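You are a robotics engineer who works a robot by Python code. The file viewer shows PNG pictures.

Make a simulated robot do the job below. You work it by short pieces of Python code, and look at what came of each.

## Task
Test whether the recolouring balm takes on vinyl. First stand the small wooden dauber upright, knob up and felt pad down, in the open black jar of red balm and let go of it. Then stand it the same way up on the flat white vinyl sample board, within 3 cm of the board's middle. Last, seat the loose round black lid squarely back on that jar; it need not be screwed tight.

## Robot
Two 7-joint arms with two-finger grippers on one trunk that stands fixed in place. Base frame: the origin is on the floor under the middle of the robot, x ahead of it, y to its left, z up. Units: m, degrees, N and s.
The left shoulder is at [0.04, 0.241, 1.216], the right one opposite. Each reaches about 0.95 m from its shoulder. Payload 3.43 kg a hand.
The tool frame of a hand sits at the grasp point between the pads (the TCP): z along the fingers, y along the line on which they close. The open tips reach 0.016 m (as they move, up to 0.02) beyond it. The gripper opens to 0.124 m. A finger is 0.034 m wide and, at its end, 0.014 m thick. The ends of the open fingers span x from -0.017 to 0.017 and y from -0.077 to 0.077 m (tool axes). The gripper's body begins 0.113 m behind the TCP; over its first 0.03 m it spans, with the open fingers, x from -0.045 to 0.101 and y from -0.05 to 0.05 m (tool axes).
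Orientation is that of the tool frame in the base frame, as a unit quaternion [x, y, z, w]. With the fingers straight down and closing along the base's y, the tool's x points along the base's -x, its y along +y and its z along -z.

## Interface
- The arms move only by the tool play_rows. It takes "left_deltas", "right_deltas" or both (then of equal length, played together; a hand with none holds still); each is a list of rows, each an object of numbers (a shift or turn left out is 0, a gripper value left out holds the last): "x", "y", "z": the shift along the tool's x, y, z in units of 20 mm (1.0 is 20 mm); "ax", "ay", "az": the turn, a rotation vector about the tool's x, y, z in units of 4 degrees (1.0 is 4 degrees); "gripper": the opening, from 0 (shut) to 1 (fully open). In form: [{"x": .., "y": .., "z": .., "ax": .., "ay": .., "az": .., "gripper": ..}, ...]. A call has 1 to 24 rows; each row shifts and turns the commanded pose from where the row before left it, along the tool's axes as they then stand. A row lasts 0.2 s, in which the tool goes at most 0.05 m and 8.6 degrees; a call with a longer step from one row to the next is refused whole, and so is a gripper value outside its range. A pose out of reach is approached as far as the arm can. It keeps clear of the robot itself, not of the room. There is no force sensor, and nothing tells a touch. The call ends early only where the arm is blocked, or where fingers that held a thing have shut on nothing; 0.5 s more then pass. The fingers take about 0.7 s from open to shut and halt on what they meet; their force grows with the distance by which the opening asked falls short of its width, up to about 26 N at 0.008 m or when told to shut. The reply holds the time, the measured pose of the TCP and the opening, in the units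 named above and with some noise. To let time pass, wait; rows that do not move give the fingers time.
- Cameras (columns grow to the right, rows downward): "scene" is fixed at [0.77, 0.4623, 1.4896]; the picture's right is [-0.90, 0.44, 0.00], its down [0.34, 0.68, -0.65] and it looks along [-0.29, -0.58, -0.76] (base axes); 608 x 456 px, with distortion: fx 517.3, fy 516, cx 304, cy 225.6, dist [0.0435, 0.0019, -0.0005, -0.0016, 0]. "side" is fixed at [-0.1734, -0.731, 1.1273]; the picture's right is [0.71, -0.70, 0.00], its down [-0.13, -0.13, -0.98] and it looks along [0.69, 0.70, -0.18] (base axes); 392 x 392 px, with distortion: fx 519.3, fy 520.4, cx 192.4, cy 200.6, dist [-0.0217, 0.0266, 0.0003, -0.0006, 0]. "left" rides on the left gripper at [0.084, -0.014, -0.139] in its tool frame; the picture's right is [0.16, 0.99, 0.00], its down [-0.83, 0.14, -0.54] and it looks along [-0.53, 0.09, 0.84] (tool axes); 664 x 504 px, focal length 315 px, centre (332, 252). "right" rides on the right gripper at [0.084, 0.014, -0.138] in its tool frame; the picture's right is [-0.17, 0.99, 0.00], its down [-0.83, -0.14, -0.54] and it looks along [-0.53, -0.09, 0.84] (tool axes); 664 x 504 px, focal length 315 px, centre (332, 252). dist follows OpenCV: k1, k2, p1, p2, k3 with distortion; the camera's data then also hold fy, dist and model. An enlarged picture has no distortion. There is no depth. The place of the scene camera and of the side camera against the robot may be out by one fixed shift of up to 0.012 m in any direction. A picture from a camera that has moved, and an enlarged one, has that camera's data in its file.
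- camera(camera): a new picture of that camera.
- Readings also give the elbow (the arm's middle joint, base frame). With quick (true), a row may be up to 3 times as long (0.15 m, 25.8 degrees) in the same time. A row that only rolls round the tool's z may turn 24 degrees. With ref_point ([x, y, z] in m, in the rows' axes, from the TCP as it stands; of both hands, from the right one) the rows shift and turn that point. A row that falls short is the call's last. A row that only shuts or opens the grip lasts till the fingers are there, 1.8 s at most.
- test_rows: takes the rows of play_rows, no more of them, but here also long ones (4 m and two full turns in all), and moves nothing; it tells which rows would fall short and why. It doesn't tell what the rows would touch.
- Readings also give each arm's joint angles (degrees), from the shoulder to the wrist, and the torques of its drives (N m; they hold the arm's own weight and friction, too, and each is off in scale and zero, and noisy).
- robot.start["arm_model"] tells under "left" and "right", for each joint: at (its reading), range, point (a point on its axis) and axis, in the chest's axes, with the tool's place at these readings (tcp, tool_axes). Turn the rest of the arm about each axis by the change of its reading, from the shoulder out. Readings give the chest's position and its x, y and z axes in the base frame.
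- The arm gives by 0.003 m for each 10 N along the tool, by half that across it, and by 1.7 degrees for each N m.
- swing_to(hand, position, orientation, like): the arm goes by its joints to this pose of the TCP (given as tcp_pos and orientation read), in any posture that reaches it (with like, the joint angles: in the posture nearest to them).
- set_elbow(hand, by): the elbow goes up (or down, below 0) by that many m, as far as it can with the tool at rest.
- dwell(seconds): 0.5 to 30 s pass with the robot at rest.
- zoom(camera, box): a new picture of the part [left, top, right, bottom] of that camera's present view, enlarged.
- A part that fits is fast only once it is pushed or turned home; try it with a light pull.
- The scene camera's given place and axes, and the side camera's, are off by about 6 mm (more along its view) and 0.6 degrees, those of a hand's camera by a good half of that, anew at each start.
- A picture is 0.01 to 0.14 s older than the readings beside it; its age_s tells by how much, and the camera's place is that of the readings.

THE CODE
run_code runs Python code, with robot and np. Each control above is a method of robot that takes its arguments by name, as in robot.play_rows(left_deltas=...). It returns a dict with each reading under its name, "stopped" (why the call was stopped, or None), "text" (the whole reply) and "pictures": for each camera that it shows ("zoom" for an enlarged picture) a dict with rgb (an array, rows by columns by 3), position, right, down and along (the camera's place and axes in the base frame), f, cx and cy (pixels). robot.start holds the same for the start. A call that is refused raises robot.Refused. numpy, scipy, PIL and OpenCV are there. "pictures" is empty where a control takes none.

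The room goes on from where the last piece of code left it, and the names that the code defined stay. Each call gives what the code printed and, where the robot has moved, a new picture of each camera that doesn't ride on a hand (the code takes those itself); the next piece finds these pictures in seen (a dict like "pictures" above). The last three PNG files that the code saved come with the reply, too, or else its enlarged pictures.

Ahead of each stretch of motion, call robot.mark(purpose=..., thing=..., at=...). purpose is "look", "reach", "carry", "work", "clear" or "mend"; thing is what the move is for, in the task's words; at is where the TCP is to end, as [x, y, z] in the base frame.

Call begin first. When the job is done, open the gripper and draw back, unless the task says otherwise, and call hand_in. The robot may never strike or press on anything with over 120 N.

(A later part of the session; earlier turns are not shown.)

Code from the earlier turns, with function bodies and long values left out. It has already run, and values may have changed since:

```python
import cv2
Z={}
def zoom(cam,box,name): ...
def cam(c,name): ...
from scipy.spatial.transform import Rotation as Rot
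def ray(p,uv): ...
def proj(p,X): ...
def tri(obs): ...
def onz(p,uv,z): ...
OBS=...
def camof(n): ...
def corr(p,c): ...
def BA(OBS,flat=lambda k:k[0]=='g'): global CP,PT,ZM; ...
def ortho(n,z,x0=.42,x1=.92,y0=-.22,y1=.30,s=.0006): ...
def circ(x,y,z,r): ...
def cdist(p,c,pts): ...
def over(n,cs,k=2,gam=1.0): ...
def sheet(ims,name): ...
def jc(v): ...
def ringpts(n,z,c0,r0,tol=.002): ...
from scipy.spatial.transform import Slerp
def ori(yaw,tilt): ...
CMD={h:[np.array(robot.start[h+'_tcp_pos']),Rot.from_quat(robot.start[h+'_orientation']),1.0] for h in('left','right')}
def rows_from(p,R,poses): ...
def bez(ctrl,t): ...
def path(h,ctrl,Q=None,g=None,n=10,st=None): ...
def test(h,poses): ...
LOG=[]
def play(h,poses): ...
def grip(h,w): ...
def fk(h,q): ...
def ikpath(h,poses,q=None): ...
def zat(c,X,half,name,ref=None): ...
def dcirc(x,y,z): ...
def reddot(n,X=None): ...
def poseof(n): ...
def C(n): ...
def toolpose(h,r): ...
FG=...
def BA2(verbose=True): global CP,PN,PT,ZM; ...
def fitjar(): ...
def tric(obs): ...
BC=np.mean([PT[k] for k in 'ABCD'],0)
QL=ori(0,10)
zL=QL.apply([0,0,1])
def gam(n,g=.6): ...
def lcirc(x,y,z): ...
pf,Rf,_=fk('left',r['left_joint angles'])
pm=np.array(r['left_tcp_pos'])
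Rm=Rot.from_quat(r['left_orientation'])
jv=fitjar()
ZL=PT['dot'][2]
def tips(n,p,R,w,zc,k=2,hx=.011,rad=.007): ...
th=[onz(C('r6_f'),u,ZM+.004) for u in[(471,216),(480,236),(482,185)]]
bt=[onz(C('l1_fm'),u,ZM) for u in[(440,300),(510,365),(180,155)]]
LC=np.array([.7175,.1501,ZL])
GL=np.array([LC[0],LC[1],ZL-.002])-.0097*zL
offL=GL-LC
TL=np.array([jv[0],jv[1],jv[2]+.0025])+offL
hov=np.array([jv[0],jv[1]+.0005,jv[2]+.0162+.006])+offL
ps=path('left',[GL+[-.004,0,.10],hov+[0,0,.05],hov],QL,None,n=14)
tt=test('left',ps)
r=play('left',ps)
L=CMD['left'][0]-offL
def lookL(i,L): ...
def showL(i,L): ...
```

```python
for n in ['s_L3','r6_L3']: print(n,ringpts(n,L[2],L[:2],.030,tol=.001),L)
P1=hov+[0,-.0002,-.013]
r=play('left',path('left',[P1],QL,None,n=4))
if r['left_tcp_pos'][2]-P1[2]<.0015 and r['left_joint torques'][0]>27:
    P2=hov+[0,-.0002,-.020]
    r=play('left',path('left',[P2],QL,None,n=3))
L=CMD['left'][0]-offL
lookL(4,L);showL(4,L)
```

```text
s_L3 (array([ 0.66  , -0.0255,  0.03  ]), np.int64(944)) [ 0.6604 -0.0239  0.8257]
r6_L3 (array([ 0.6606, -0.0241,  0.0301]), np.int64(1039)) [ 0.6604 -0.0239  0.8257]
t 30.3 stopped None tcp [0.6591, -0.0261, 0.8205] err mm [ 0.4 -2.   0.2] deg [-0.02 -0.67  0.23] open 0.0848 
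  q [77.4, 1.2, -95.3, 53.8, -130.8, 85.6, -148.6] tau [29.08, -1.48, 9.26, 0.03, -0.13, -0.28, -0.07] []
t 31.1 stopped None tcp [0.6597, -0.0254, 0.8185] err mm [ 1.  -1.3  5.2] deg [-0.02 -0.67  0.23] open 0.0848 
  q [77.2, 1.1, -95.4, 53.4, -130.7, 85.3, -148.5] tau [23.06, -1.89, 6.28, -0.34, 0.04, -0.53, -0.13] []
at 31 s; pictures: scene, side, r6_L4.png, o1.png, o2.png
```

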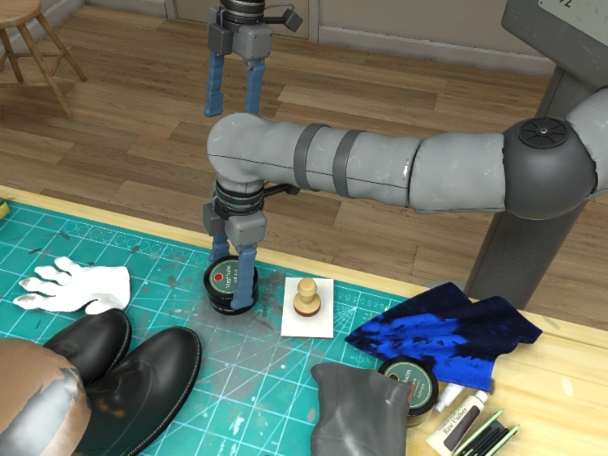

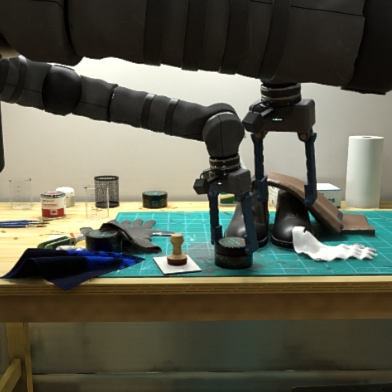

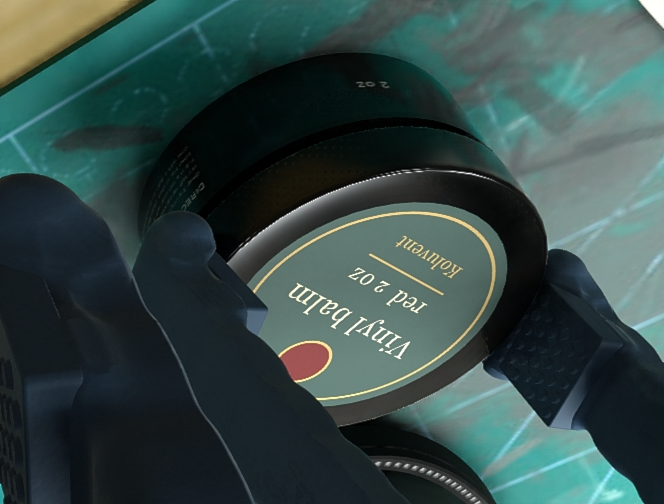

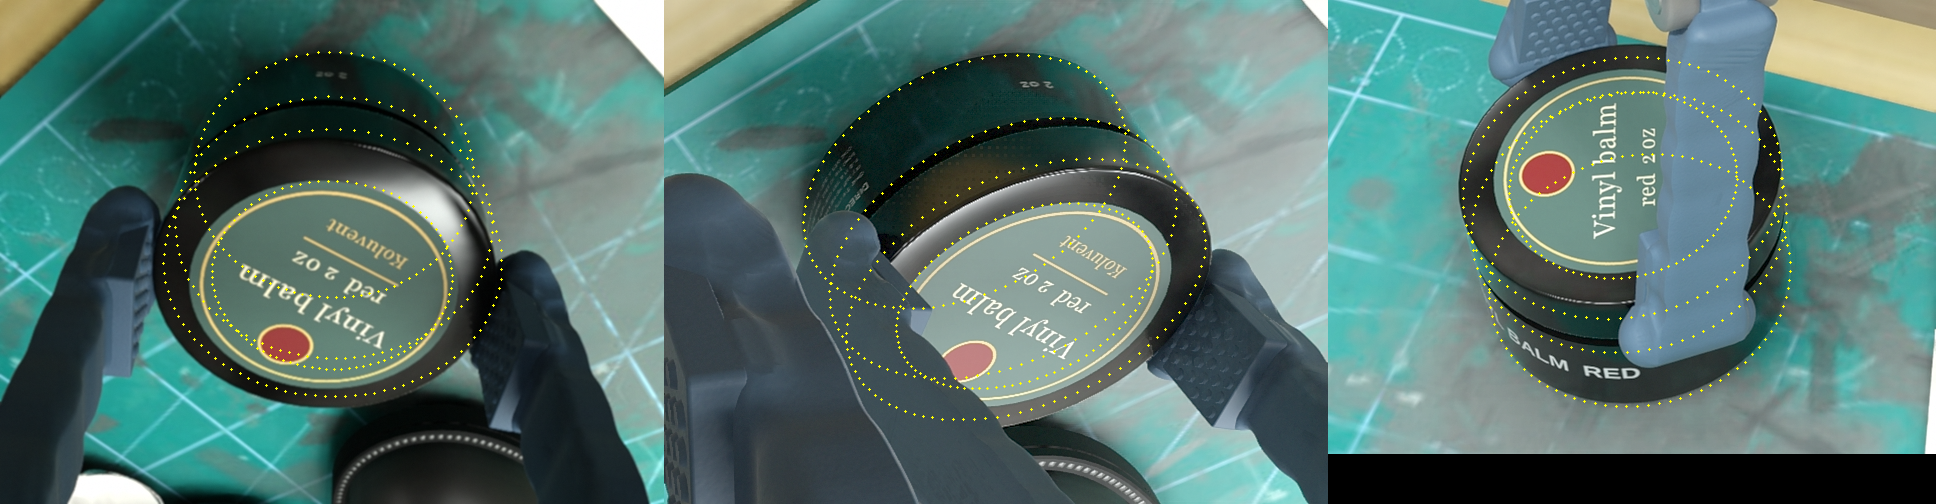

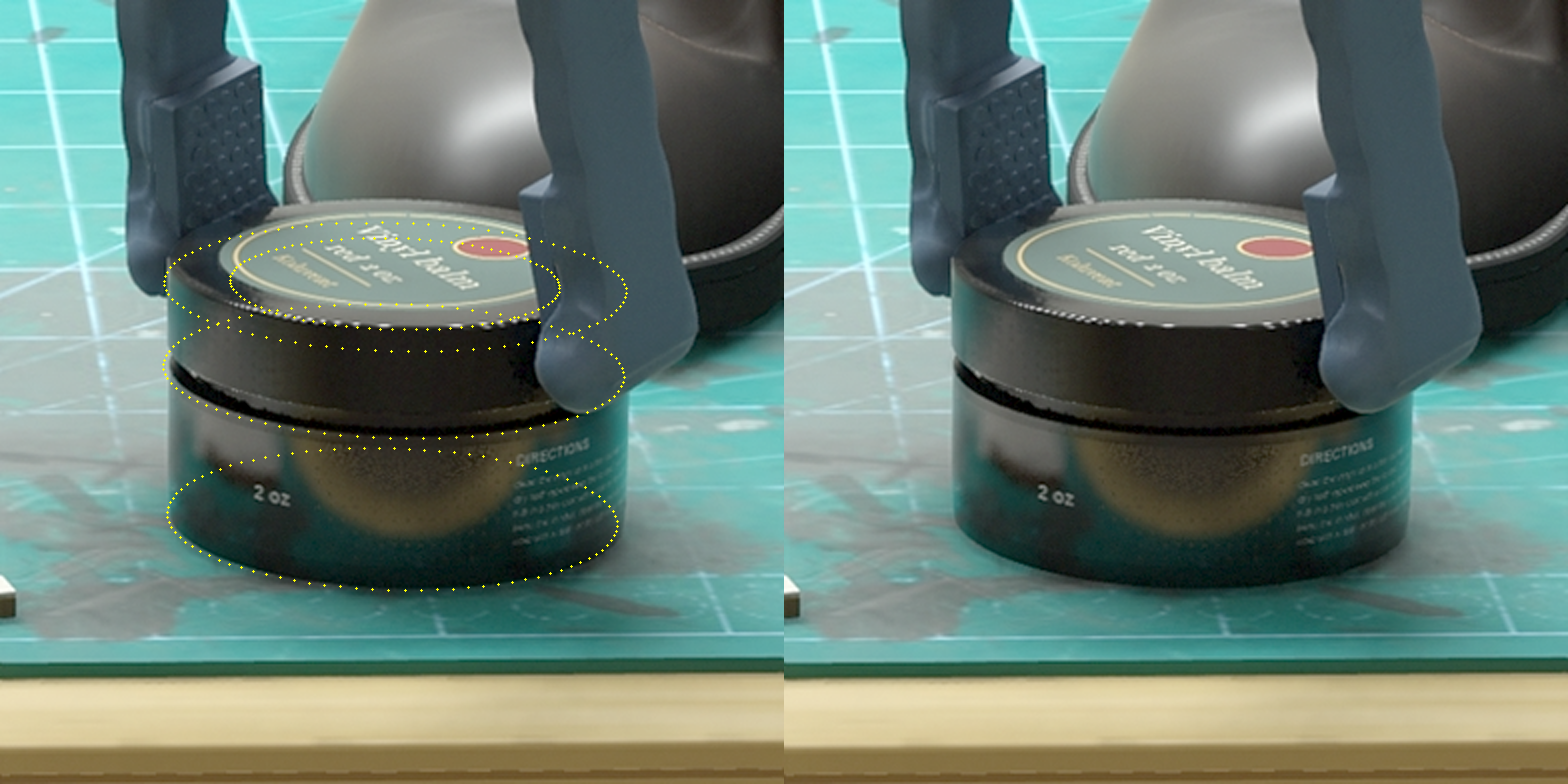

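```python
P=CMD['left'][0]+[0,0,.003]
end=P+[-.06,.07,.17]
robot.mark(purpose='clear',thing='round black lid, seated on the jar',at=end.tolist())
ps=[(P,QL,.095/.124),(P,QL,.115/.124)]+path('left',[P-.11*zL,end],QL,1.0,n=9,st=[P,QL,.115/.124])
tt=test('left',ps);print(tt);assert 'every row' in tt
r=play('left',ps)
L=np.array([jv[0],jv[1],.8103])
lookL(5,L);showL(5,L)
zat('scene',BC+[0,0,.02],45,'s9_d');zat('side',BC+[0,0,.025],36,'d9_d')
sheet([over(n,dcirc(*np.mean([PT[k] for k in 'ABCD'],0)),1) for n in['d9_d','s9_d']]+[Z['l5']['rgb']],'o3.png');showL(5,L)
```

```text
every row is in reach
t 33.9 stopped None tcp [0.5989, 0.0439, 0.9864] err mm [ 0.2 -2.   0.1] deg [-0.01 -0.78  0.11] open 0.1232 
  q [93.9, 20.2, -93.8, 87.5, -127.4, 100.6, -143.0] tau [28.02, 0.54, 12.53, -1.32, -0.1, -0.18, -0.15] []
at 34 s; pictures: scene, side, o3.png, o1.png, o2.png
```

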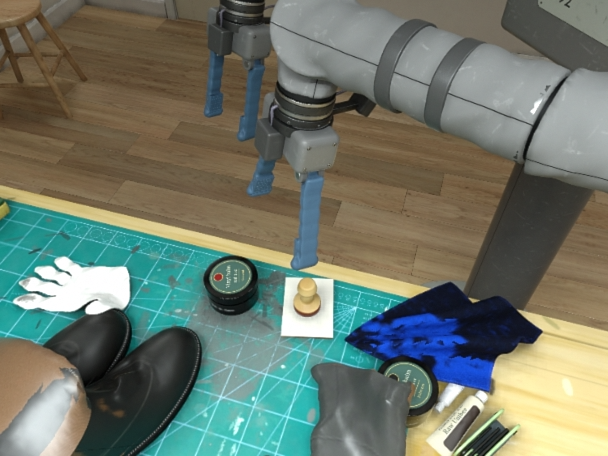

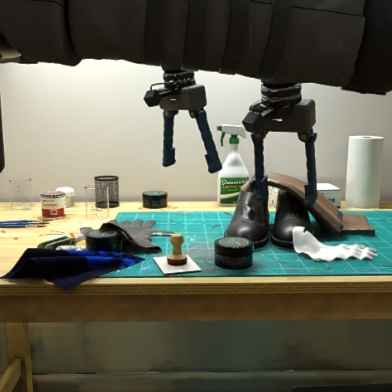

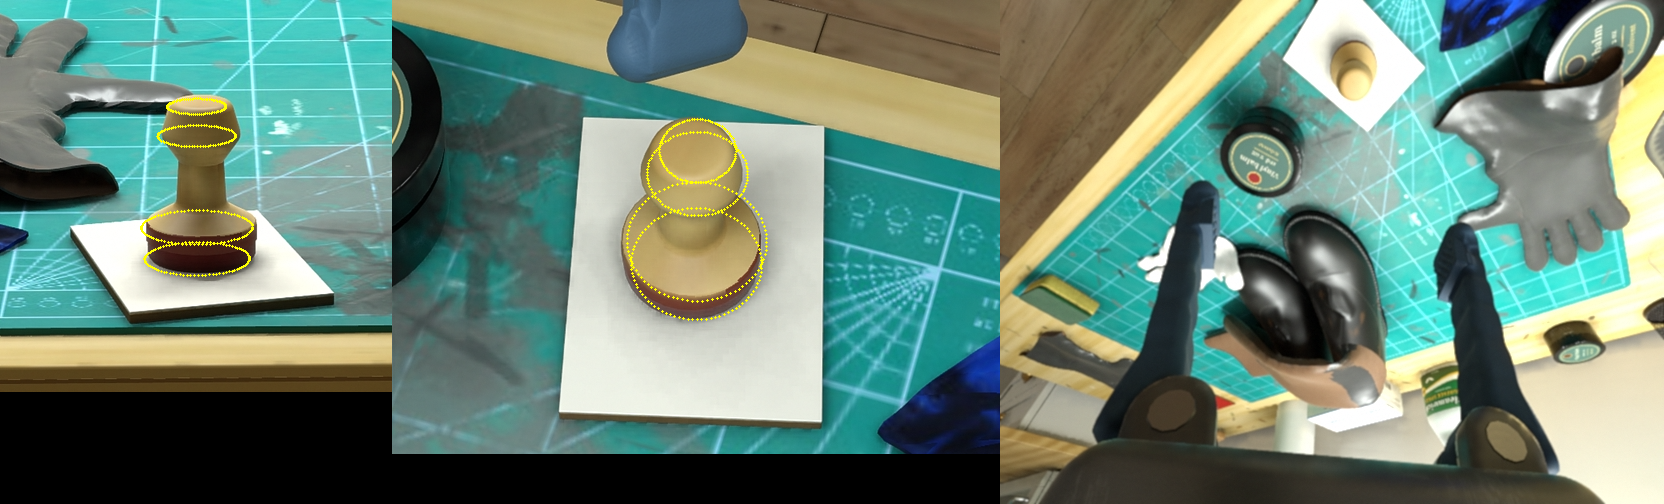

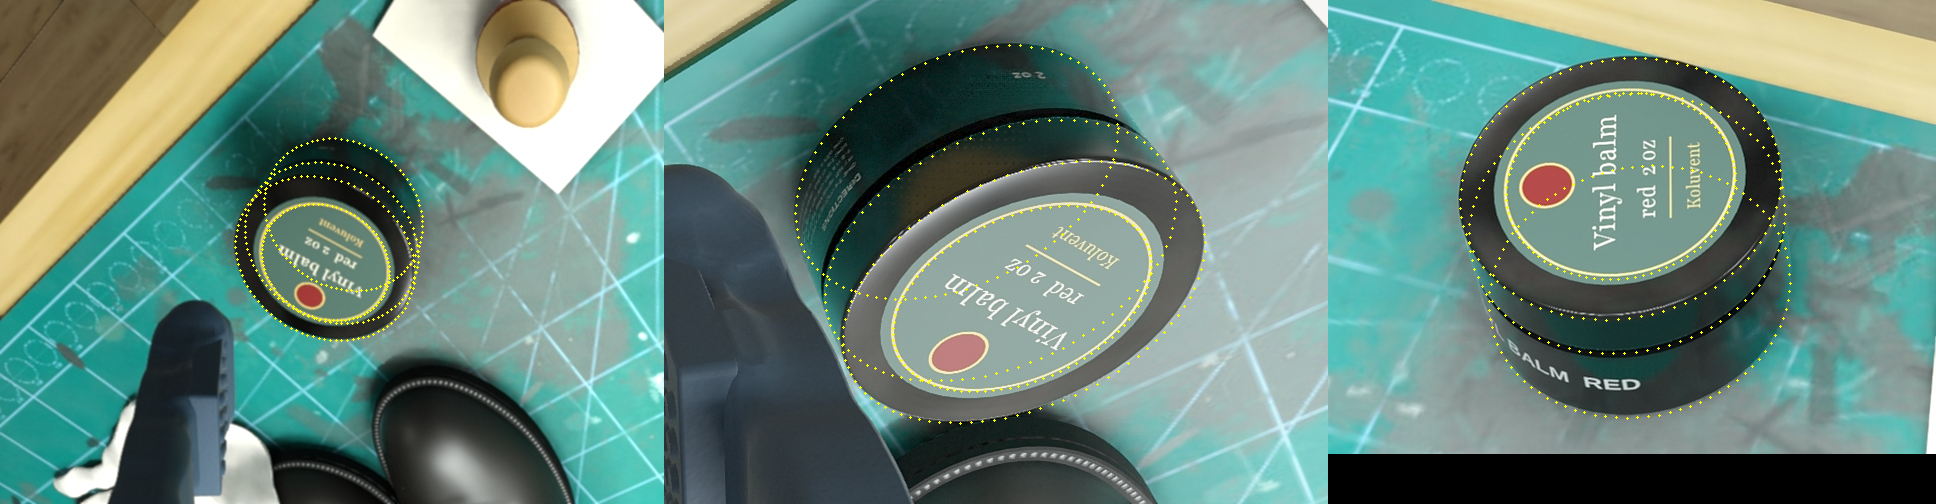

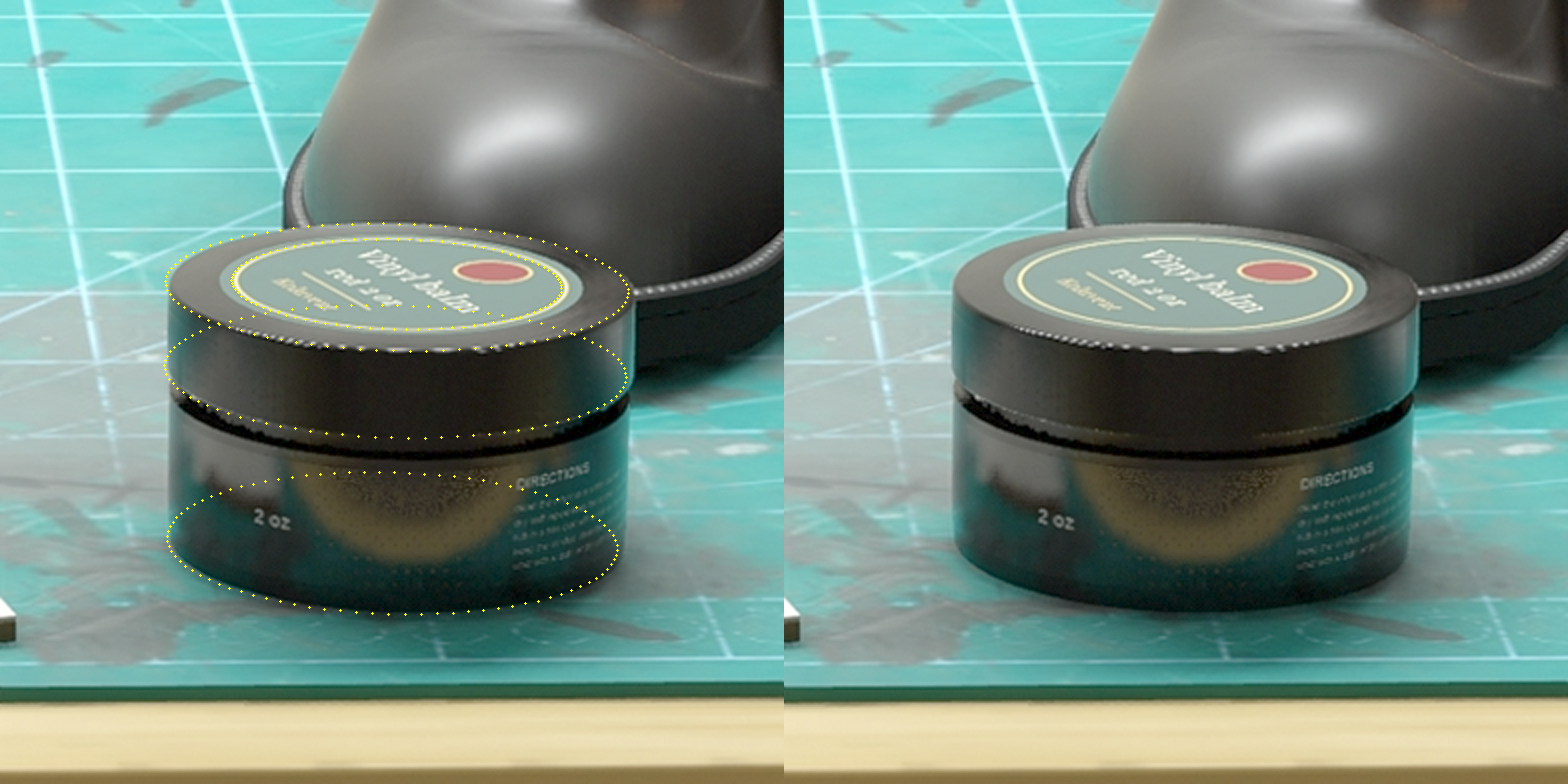

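```python
BC=np.mean([PT[k] for k in 'ABCD'],0)
t=tric([('d9_d',(201,103)),('s9_d',(300,147))]);print('dauber off the middle, mm',((t-BC)*1000).round(1))
for n in ['s_L5','r6_L5']: print(n,((ringpts(n,.8105,jv[:2],.030,tol=.001)[0][:2]-jv[:2])*1000).round(1))
a=robot.start['pictures']['scene']['rgb'];b=robot.camera(camera='scene')['pictures']['scene']['rgb']
sheet([b,np.clip(cv2.absdiff(a,b).astype(int)*2,0,255).astype(np.uint8)],'o1.png')
```

```text
[0.5637 0.0517 0.8295] [0.1, 0.1]
dauber off the middle, mm [ 1.4 -1.1 63.9]
s_L5 [-0.2 -1.1]
r6_L5 [-0.8 -0.7]
at 34 s; pictures: o1.png
```

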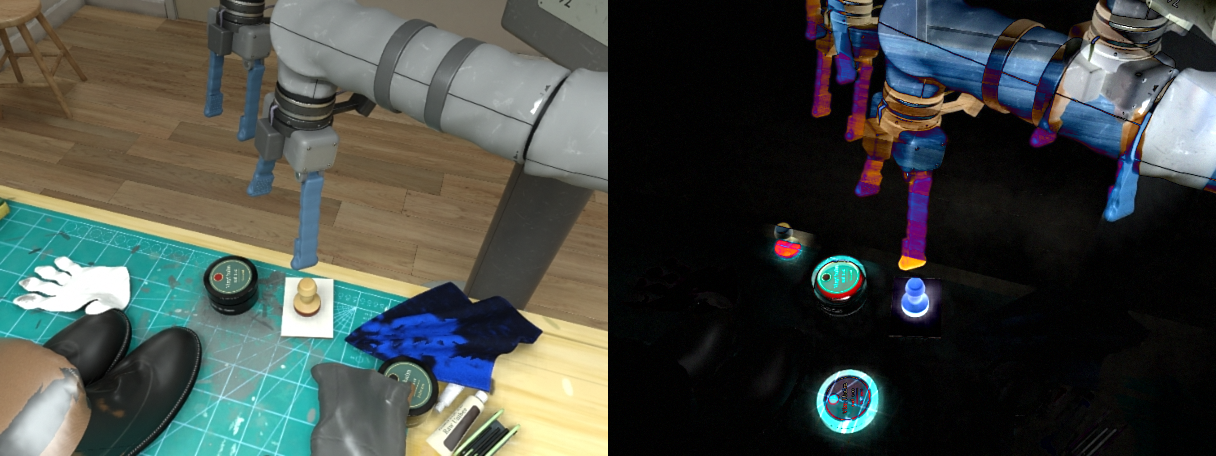

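Request:
hand_in()

```text
Handed in.
```

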